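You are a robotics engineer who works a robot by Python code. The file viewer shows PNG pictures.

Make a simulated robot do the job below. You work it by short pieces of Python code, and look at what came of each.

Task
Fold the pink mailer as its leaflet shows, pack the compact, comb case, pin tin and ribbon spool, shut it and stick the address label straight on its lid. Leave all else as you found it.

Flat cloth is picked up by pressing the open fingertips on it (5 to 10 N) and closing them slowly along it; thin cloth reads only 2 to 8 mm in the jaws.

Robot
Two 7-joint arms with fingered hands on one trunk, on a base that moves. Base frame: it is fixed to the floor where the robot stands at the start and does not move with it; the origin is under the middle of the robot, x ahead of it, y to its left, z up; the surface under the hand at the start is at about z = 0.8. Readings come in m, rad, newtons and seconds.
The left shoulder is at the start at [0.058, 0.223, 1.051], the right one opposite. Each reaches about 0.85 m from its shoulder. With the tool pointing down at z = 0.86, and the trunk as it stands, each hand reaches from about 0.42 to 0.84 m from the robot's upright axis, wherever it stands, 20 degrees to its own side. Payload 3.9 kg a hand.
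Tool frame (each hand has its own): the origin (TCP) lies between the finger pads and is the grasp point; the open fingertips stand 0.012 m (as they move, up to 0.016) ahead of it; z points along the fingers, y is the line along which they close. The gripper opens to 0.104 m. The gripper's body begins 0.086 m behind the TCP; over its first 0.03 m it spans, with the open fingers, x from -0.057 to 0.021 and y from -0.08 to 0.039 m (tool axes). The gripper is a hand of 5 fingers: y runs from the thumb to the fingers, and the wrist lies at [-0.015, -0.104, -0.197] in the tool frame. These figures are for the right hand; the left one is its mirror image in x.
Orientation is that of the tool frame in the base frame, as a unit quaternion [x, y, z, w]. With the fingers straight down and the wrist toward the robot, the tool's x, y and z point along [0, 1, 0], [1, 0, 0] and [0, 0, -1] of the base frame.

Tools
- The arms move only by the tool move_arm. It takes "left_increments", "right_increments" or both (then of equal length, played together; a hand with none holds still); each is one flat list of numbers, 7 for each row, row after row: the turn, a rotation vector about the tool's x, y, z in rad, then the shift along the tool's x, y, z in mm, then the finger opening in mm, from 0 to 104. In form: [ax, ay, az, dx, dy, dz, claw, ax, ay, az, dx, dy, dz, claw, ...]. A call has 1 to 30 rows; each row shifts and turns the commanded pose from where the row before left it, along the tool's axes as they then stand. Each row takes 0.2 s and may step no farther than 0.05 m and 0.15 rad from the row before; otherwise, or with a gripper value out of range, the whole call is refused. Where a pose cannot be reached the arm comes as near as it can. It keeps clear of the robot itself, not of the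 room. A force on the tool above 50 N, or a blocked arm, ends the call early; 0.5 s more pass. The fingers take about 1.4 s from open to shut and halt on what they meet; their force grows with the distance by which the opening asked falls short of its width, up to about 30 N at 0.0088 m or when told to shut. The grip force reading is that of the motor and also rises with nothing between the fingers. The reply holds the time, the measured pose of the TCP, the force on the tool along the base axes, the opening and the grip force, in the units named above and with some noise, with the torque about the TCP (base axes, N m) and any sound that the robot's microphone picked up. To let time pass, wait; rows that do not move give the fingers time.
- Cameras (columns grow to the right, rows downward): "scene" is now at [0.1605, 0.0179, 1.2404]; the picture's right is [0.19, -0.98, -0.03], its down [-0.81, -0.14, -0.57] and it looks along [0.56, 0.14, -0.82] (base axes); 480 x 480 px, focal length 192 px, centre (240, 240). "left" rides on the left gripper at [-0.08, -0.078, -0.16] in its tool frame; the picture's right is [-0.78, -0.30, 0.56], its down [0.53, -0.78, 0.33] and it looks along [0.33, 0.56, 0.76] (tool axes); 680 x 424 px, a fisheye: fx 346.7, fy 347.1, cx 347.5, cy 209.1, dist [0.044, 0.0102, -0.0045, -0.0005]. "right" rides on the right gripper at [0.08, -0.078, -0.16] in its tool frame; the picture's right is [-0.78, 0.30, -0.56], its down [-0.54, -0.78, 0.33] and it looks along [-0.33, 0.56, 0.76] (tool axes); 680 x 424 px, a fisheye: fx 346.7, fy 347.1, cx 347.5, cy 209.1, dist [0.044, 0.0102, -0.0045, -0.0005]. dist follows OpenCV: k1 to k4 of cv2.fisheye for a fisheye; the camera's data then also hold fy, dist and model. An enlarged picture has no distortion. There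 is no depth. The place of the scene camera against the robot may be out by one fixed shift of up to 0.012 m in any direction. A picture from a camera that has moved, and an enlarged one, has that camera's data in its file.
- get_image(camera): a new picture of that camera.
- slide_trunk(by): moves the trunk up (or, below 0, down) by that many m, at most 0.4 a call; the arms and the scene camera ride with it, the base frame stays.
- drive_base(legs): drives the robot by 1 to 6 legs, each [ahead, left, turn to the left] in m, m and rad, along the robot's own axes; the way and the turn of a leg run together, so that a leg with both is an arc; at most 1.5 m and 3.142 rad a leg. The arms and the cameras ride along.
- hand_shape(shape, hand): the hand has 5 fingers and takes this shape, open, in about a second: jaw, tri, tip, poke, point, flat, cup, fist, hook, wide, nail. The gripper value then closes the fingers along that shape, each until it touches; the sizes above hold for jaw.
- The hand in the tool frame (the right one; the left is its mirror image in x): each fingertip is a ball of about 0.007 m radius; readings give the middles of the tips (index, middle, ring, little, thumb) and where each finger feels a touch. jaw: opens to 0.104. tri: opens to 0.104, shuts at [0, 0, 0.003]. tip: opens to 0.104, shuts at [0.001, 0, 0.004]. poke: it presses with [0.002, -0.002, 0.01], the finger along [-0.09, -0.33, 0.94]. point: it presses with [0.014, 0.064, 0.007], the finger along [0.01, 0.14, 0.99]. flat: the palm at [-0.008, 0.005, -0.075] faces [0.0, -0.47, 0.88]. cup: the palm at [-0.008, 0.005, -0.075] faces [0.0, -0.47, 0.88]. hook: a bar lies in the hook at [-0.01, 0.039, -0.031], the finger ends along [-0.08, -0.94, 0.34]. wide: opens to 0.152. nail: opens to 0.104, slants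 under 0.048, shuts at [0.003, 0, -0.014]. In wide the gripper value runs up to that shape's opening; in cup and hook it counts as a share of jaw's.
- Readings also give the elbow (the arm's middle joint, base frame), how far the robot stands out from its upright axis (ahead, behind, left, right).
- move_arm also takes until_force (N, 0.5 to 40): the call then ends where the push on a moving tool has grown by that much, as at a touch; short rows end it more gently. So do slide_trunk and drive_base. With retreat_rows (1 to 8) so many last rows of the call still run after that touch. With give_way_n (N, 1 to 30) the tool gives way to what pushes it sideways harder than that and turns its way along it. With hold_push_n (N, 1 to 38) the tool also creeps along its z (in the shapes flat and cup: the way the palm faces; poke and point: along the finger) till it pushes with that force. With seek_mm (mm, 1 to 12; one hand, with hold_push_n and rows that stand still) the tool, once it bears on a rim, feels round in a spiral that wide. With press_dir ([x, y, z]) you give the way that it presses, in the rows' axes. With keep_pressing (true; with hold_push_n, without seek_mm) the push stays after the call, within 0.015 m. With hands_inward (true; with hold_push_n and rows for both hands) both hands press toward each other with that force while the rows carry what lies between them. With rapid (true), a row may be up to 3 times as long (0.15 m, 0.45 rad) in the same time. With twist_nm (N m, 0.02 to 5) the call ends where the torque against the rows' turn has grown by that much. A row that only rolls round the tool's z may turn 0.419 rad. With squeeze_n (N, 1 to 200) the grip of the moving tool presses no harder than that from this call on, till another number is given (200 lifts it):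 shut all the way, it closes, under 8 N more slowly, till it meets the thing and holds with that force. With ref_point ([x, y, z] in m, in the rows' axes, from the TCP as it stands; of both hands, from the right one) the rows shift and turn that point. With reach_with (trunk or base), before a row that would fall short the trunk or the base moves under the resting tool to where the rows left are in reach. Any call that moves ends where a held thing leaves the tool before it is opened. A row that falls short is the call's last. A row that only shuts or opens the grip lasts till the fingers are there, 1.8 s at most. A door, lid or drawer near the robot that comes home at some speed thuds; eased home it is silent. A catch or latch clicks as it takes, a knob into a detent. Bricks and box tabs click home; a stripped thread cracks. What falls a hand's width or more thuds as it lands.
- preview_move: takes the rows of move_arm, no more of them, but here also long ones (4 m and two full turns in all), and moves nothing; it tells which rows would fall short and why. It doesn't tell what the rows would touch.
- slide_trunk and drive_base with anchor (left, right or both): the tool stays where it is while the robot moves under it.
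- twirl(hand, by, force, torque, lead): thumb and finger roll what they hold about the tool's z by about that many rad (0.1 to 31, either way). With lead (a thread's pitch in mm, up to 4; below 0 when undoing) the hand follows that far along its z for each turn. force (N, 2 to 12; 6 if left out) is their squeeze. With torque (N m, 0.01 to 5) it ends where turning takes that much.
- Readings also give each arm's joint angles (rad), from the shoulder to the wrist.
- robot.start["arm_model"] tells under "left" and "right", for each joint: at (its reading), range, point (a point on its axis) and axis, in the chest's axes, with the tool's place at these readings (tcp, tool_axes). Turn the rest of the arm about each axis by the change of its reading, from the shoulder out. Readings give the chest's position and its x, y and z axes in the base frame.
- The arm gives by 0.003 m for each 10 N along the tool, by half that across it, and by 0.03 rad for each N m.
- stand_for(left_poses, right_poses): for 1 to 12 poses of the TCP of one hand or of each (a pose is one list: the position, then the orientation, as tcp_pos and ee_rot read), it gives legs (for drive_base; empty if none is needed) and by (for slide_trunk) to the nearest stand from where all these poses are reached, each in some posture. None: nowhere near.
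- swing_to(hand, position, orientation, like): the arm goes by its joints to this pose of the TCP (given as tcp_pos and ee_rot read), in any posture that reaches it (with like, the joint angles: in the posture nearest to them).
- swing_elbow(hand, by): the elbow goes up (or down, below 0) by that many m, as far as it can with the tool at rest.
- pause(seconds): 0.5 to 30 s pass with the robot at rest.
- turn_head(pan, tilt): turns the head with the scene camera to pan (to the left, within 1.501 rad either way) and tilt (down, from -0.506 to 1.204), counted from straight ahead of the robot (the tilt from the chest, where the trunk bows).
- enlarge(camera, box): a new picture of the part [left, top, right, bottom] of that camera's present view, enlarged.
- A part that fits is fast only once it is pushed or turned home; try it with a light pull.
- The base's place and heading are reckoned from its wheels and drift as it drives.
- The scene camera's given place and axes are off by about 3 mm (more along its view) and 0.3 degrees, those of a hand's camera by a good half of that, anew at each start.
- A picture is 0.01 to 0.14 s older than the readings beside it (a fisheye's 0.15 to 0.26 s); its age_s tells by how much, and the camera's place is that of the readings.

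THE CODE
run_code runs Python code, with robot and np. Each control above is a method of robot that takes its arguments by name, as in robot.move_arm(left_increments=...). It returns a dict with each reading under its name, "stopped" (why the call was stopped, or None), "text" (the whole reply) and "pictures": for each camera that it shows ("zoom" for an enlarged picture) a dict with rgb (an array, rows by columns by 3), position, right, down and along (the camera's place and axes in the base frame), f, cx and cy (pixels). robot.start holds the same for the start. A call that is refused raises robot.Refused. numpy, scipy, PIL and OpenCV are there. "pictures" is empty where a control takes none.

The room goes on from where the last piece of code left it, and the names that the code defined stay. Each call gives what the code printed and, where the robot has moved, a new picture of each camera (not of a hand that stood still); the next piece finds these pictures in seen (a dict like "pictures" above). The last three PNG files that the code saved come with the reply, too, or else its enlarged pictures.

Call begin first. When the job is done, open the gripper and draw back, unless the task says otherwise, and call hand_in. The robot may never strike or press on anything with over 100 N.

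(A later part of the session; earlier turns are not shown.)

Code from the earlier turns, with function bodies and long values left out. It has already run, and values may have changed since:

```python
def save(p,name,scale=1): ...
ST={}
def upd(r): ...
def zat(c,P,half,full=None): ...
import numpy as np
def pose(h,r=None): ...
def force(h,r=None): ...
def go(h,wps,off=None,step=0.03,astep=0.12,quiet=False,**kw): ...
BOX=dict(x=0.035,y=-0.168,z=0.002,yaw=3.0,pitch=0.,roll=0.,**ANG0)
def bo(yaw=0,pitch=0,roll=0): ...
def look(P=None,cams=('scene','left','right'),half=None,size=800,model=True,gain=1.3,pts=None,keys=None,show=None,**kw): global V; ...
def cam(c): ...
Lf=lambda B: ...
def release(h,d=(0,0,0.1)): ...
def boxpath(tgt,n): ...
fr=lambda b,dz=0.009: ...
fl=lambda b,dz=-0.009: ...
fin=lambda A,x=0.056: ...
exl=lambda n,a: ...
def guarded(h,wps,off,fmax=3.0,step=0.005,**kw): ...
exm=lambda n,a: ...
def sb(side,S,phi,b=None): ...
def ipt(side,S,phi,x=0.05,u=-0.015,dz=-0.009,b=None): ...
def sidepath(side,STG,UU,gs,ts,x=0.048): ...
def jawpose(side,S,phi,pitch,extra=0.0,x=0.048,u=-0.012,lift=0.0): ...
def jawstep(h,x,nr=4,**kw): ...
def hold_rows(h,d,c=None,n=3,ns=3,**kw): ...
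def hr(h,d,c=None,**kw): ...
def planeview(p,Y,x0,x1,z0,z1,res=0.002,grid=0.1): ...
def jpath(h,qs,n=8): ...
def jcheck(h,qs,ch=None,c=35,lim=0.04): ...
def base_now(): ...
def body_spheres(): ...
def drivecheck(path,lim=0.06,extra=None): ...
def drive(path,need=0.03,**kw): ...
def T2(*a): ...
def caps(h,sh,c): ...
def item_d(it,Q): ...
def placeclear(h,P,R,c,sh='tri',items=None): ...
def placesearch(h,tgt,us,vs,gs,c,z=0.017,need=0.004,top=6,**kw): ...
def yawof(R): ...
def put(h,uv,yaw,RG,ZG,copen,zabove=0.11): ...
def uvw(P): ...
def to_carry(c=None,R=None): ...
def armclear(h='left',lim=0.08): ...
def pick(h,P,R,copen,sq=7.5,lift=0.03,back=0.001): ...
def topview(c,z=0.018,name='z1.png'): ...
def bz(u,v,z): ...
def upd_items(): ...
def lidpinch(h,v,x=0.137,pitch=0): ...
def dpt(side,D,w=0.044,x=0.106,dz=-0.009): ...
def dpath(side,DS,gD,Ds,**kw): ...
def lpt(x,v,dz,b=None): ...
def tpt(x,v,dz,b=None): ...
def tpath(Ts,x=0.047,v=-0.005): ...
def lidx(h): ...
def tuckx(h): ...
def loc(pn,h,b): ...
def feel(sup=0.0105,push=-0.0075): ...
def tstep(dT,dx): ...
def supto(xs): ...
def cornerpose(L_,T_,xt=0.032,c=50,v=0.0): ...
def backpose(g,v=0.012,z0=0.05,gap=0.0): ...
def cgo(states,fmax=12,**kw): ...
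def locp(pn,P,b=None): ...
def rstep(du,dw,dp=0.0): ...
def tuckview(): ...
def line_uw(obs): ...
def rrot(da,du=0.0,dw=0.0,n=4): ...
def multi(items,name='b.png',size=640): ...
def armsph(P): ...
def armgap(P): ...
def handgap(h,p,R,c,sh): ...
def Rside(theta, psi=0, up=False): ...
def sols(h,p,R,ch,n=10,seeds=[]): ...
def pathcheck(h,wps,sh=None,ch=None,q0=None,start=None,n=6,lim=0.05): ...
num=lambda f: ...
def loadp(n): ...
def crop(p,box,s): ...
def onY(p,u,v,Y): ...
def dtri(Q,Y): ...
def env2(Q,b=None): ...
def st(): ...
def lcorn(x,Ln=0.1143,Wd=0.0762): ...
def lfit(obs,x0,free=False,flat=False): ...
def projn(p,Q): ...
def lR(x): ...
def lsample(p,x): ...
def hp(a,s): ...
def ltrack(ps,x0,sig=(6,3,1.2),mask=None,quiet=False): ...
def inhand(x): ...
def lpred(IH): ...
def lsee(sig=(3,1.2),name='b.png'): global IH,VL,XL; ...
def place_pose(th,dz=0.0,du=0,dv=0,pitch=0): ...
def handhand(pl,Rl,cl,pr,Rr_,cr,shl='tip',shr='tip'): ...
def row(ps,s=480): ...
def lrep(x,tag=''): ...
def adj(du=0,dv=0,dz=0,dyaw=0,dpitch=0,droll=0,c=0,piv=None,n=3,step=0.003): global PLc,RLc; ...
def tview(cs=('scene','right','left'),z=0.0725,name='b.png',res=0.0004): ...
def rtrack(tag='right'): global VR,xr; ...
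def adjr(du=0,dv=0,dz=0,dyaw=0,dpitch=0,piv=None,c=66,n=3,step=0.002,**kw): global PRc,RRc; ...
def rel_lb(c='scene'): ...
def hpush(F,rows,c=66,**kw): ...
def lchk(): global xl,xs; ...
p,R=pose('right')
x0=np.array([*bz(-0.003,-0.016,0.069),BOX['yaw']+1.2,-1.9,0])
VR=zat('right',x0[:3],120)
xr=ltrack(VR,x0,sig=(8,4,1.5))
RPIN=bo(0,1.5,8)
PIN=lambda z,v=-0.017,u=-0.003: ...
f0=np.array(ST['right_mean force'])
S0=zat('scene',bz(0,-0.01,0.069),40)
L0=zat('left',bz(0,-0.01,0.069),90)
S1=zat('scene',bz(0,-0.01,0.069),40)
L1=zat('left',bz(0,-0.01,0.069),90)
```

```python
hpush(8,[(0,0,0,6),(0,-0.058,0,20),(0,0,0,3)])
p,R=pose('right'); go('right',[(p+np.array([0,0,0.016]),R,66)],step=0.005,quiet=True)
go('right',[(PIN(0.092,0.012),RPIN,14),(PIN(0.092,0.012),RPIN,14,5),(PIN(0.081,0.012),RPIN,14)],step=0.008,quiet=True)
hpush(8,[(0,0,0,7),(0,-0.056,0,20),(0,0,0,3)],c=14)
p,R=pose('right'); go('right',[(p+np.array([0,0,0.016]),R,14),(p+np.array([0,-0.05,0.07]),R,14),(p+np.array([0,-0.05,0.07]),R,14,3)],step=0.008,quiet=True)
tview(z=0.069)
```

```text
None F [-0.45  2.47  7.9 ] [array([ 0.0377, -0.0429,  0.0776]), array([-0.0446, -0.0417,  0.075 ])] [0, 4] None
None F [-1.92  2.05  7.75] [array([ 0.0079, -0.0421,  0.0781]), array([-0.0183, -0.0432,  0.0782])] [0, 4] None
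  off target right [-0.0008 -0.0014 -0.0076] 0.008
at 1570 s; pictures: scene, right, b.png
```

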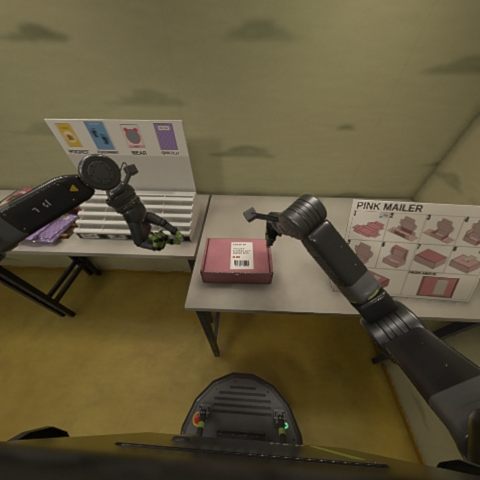

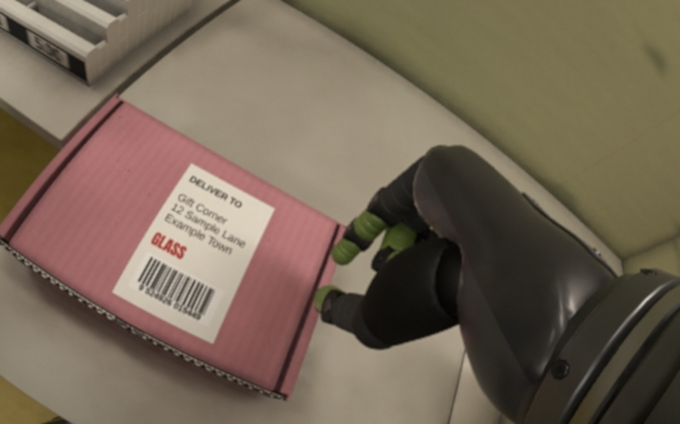

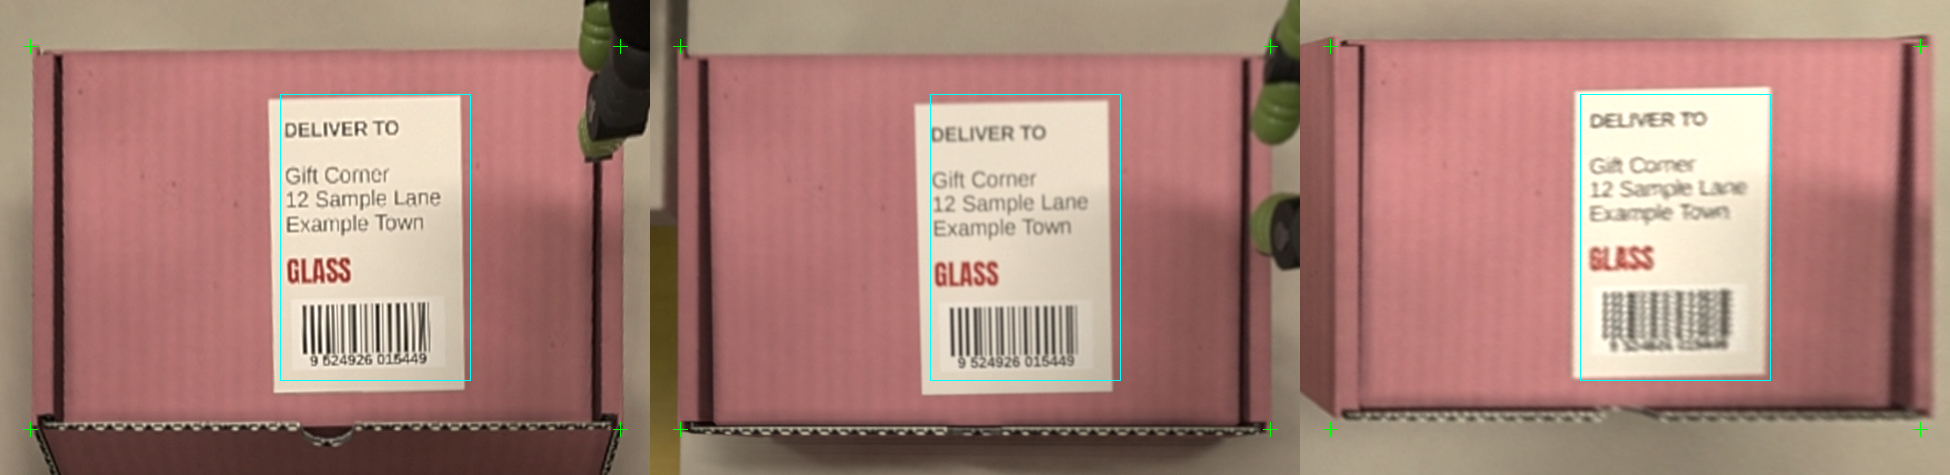

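```python
pl_,Rl_=pose('left'); pr_,Rr2=pose('right')
go('right',[(np.array([0.08,-0.31,0.25]),Rr2,100)],step=0.02,squeeze_n=200)
go('left',[(np.array([0.05,0.04,0.26]),Rl_,100)],step=0.02,squeeze_n=200)
drive([(-0.47,-0.22,0)])
upd(robot.pause(seconds=5))
print(ST['left_finger_gap'],ST['right_finger_gap'],pose('left')[0],pose('right')[0],force('left'),force('right'))
look(size=640,model=False)
P0=robot.start['pictures']['scene']['rgb']
save(np.hstack([P0,cam('scene')['rgb']]),'b.png',2)
save(row([zat('scene',bz(0,0,0.05),36),zat('right',bz(0,0,0.05),120),zat('left',np.array([0.3,-0.75,0.05]),110)],640),'c.png',1)
```

```text
t=1572.2 | R p=[ 0.0805 -0.3119  0.2514] F=[-0.8  0.3 -0.6] gap=89.0 gf=0.0
t=1573.5 | L p=[0.0496 0.0402 0.2613] F=[-0.6  0.5 -0.9] gap=58.3 gf=0.0
0 (np.float64(-0.47), np.float64(-0.22), np.float64(0.0)) clear
base [-0.469 -0.226 -0.118]  
0.0919 0.0957 [-0.0677  0.0065  0.2596] [-0.0391 -0.3436  0.2502] [-0.3671 -0.2128  0.1   ] [-0.2066  0.7793 -0.8   ]
at 1583 s; pictures: scene, right, left, a.png, b.png, c.png
```

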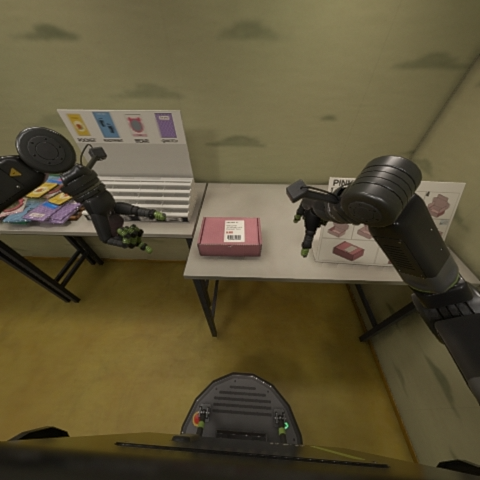

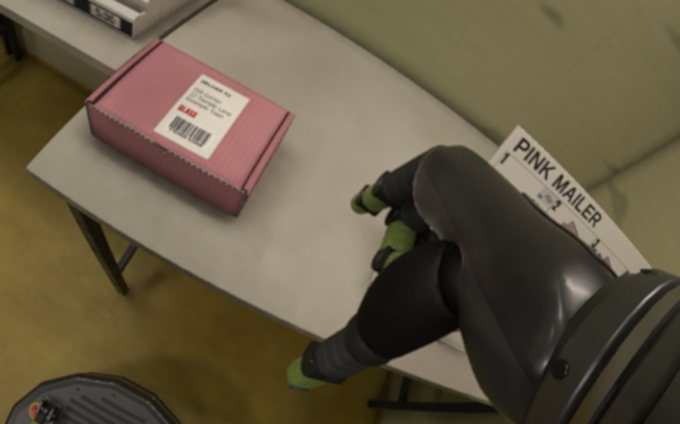

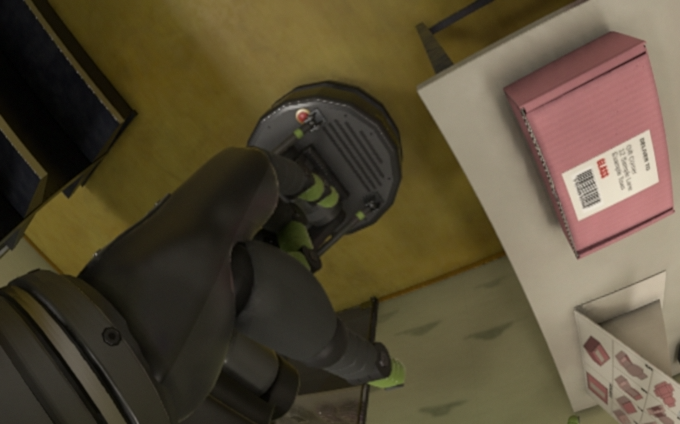

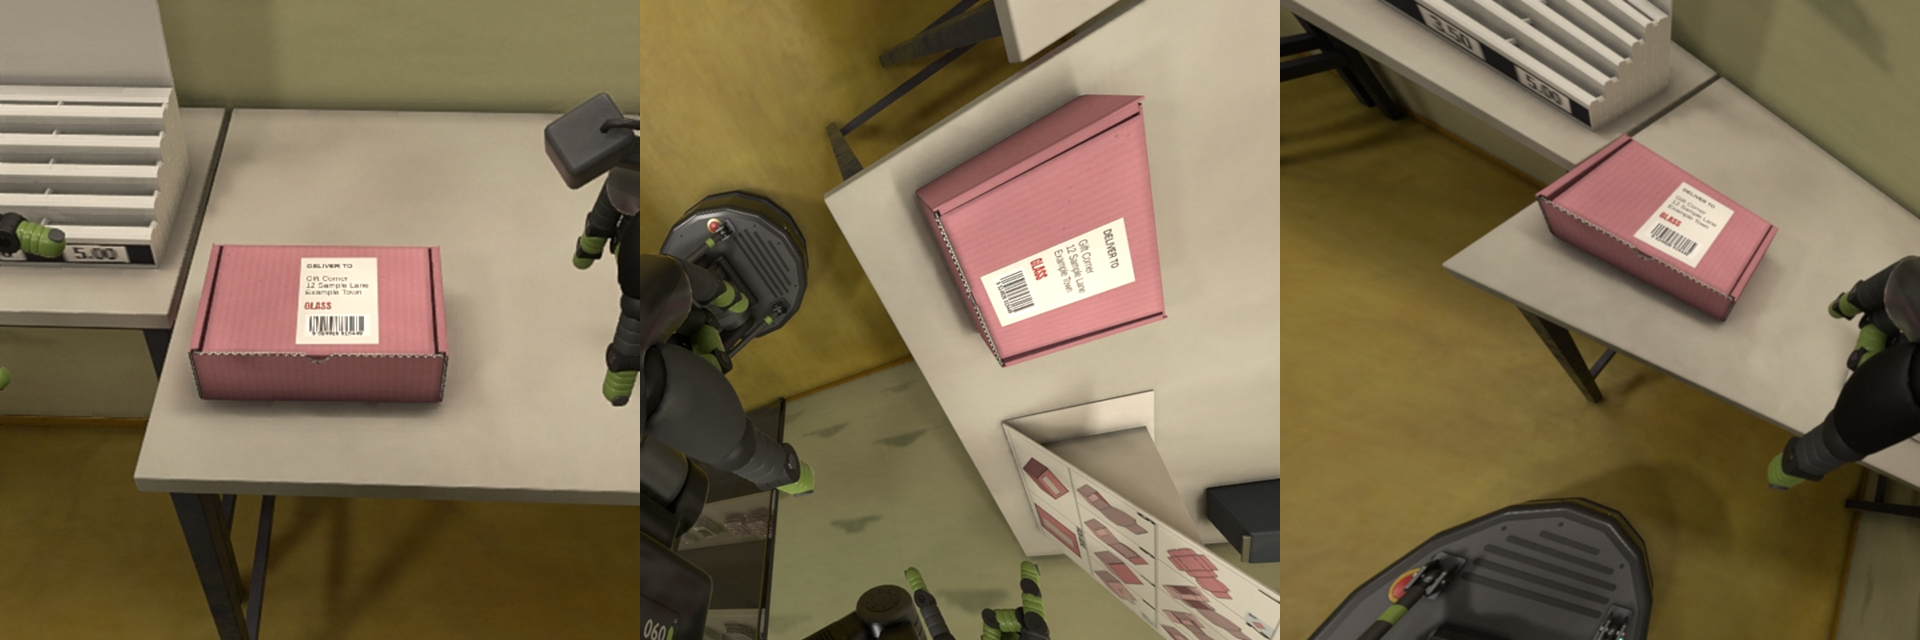

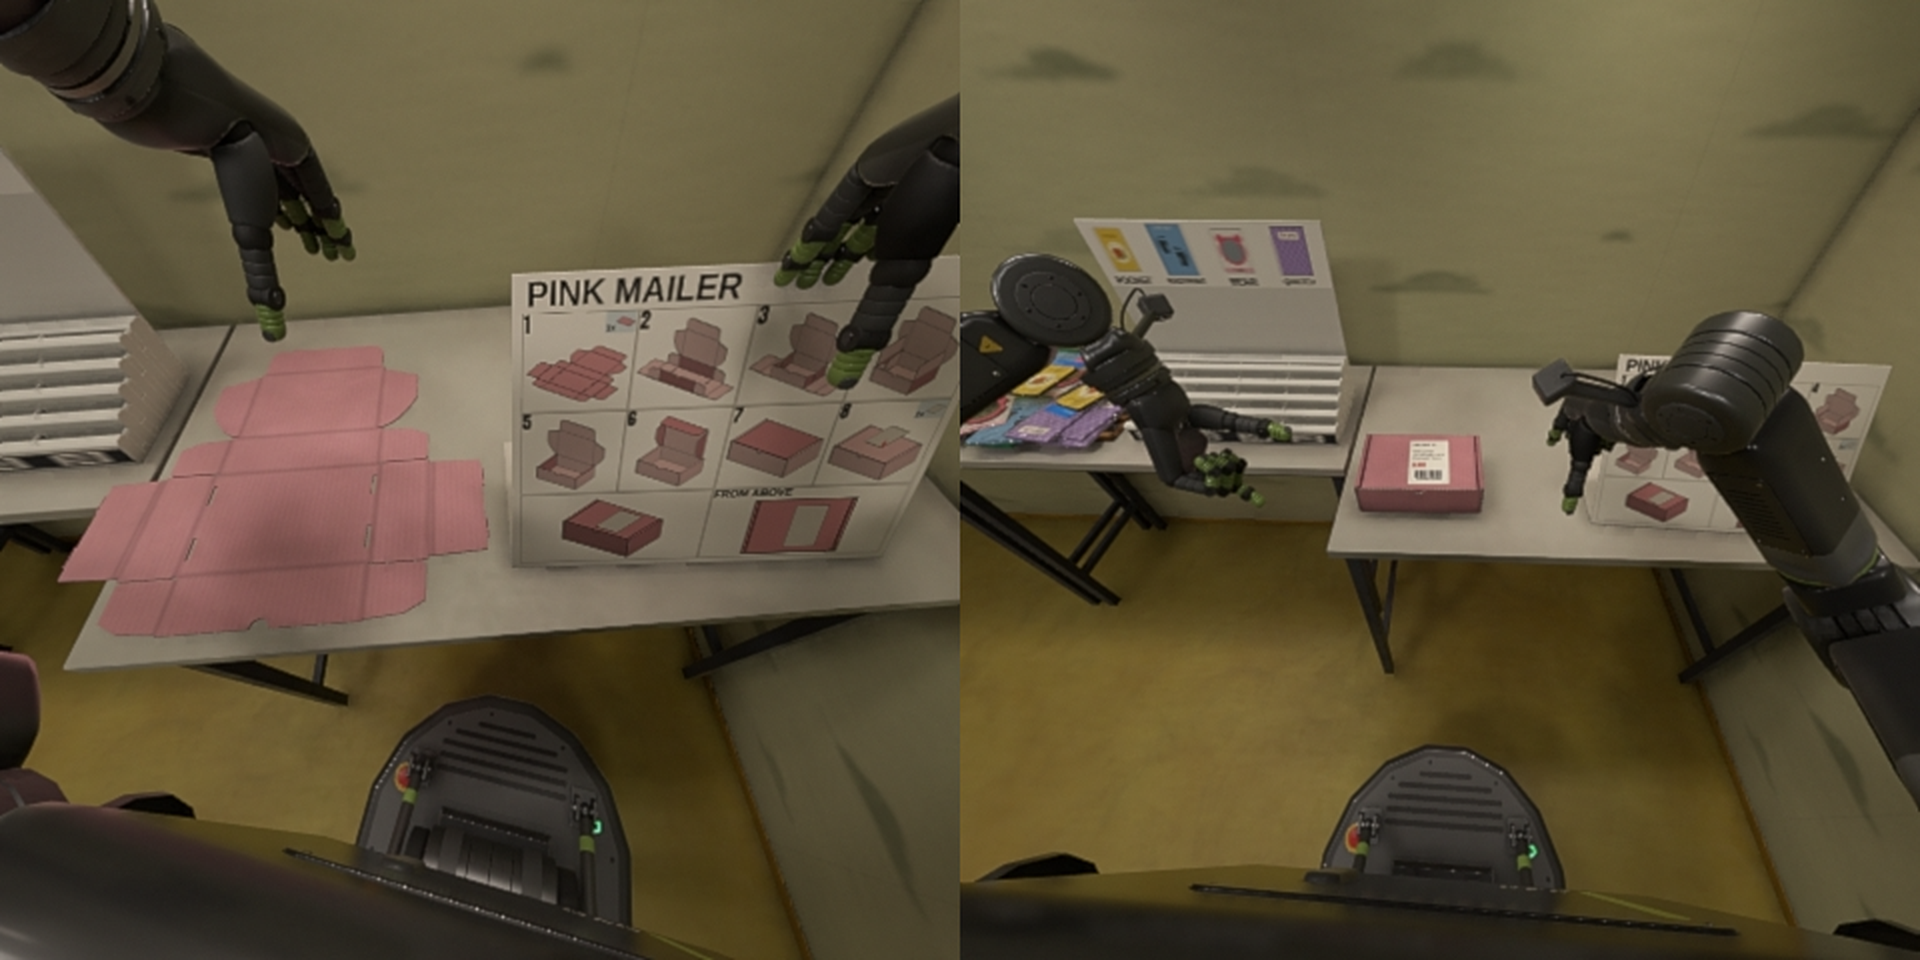

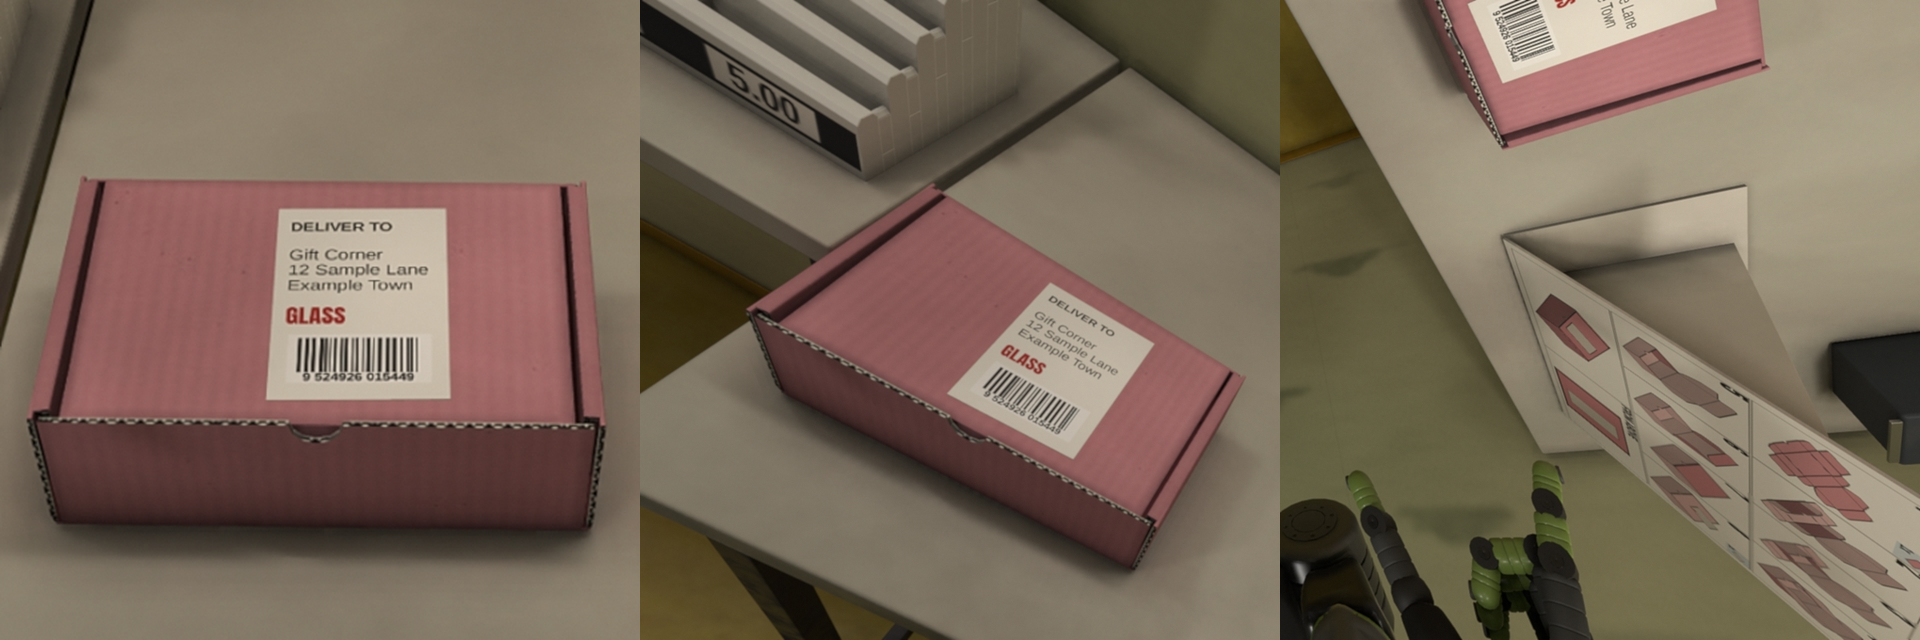

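Request:
hand_in()

```text
Handed in.
```

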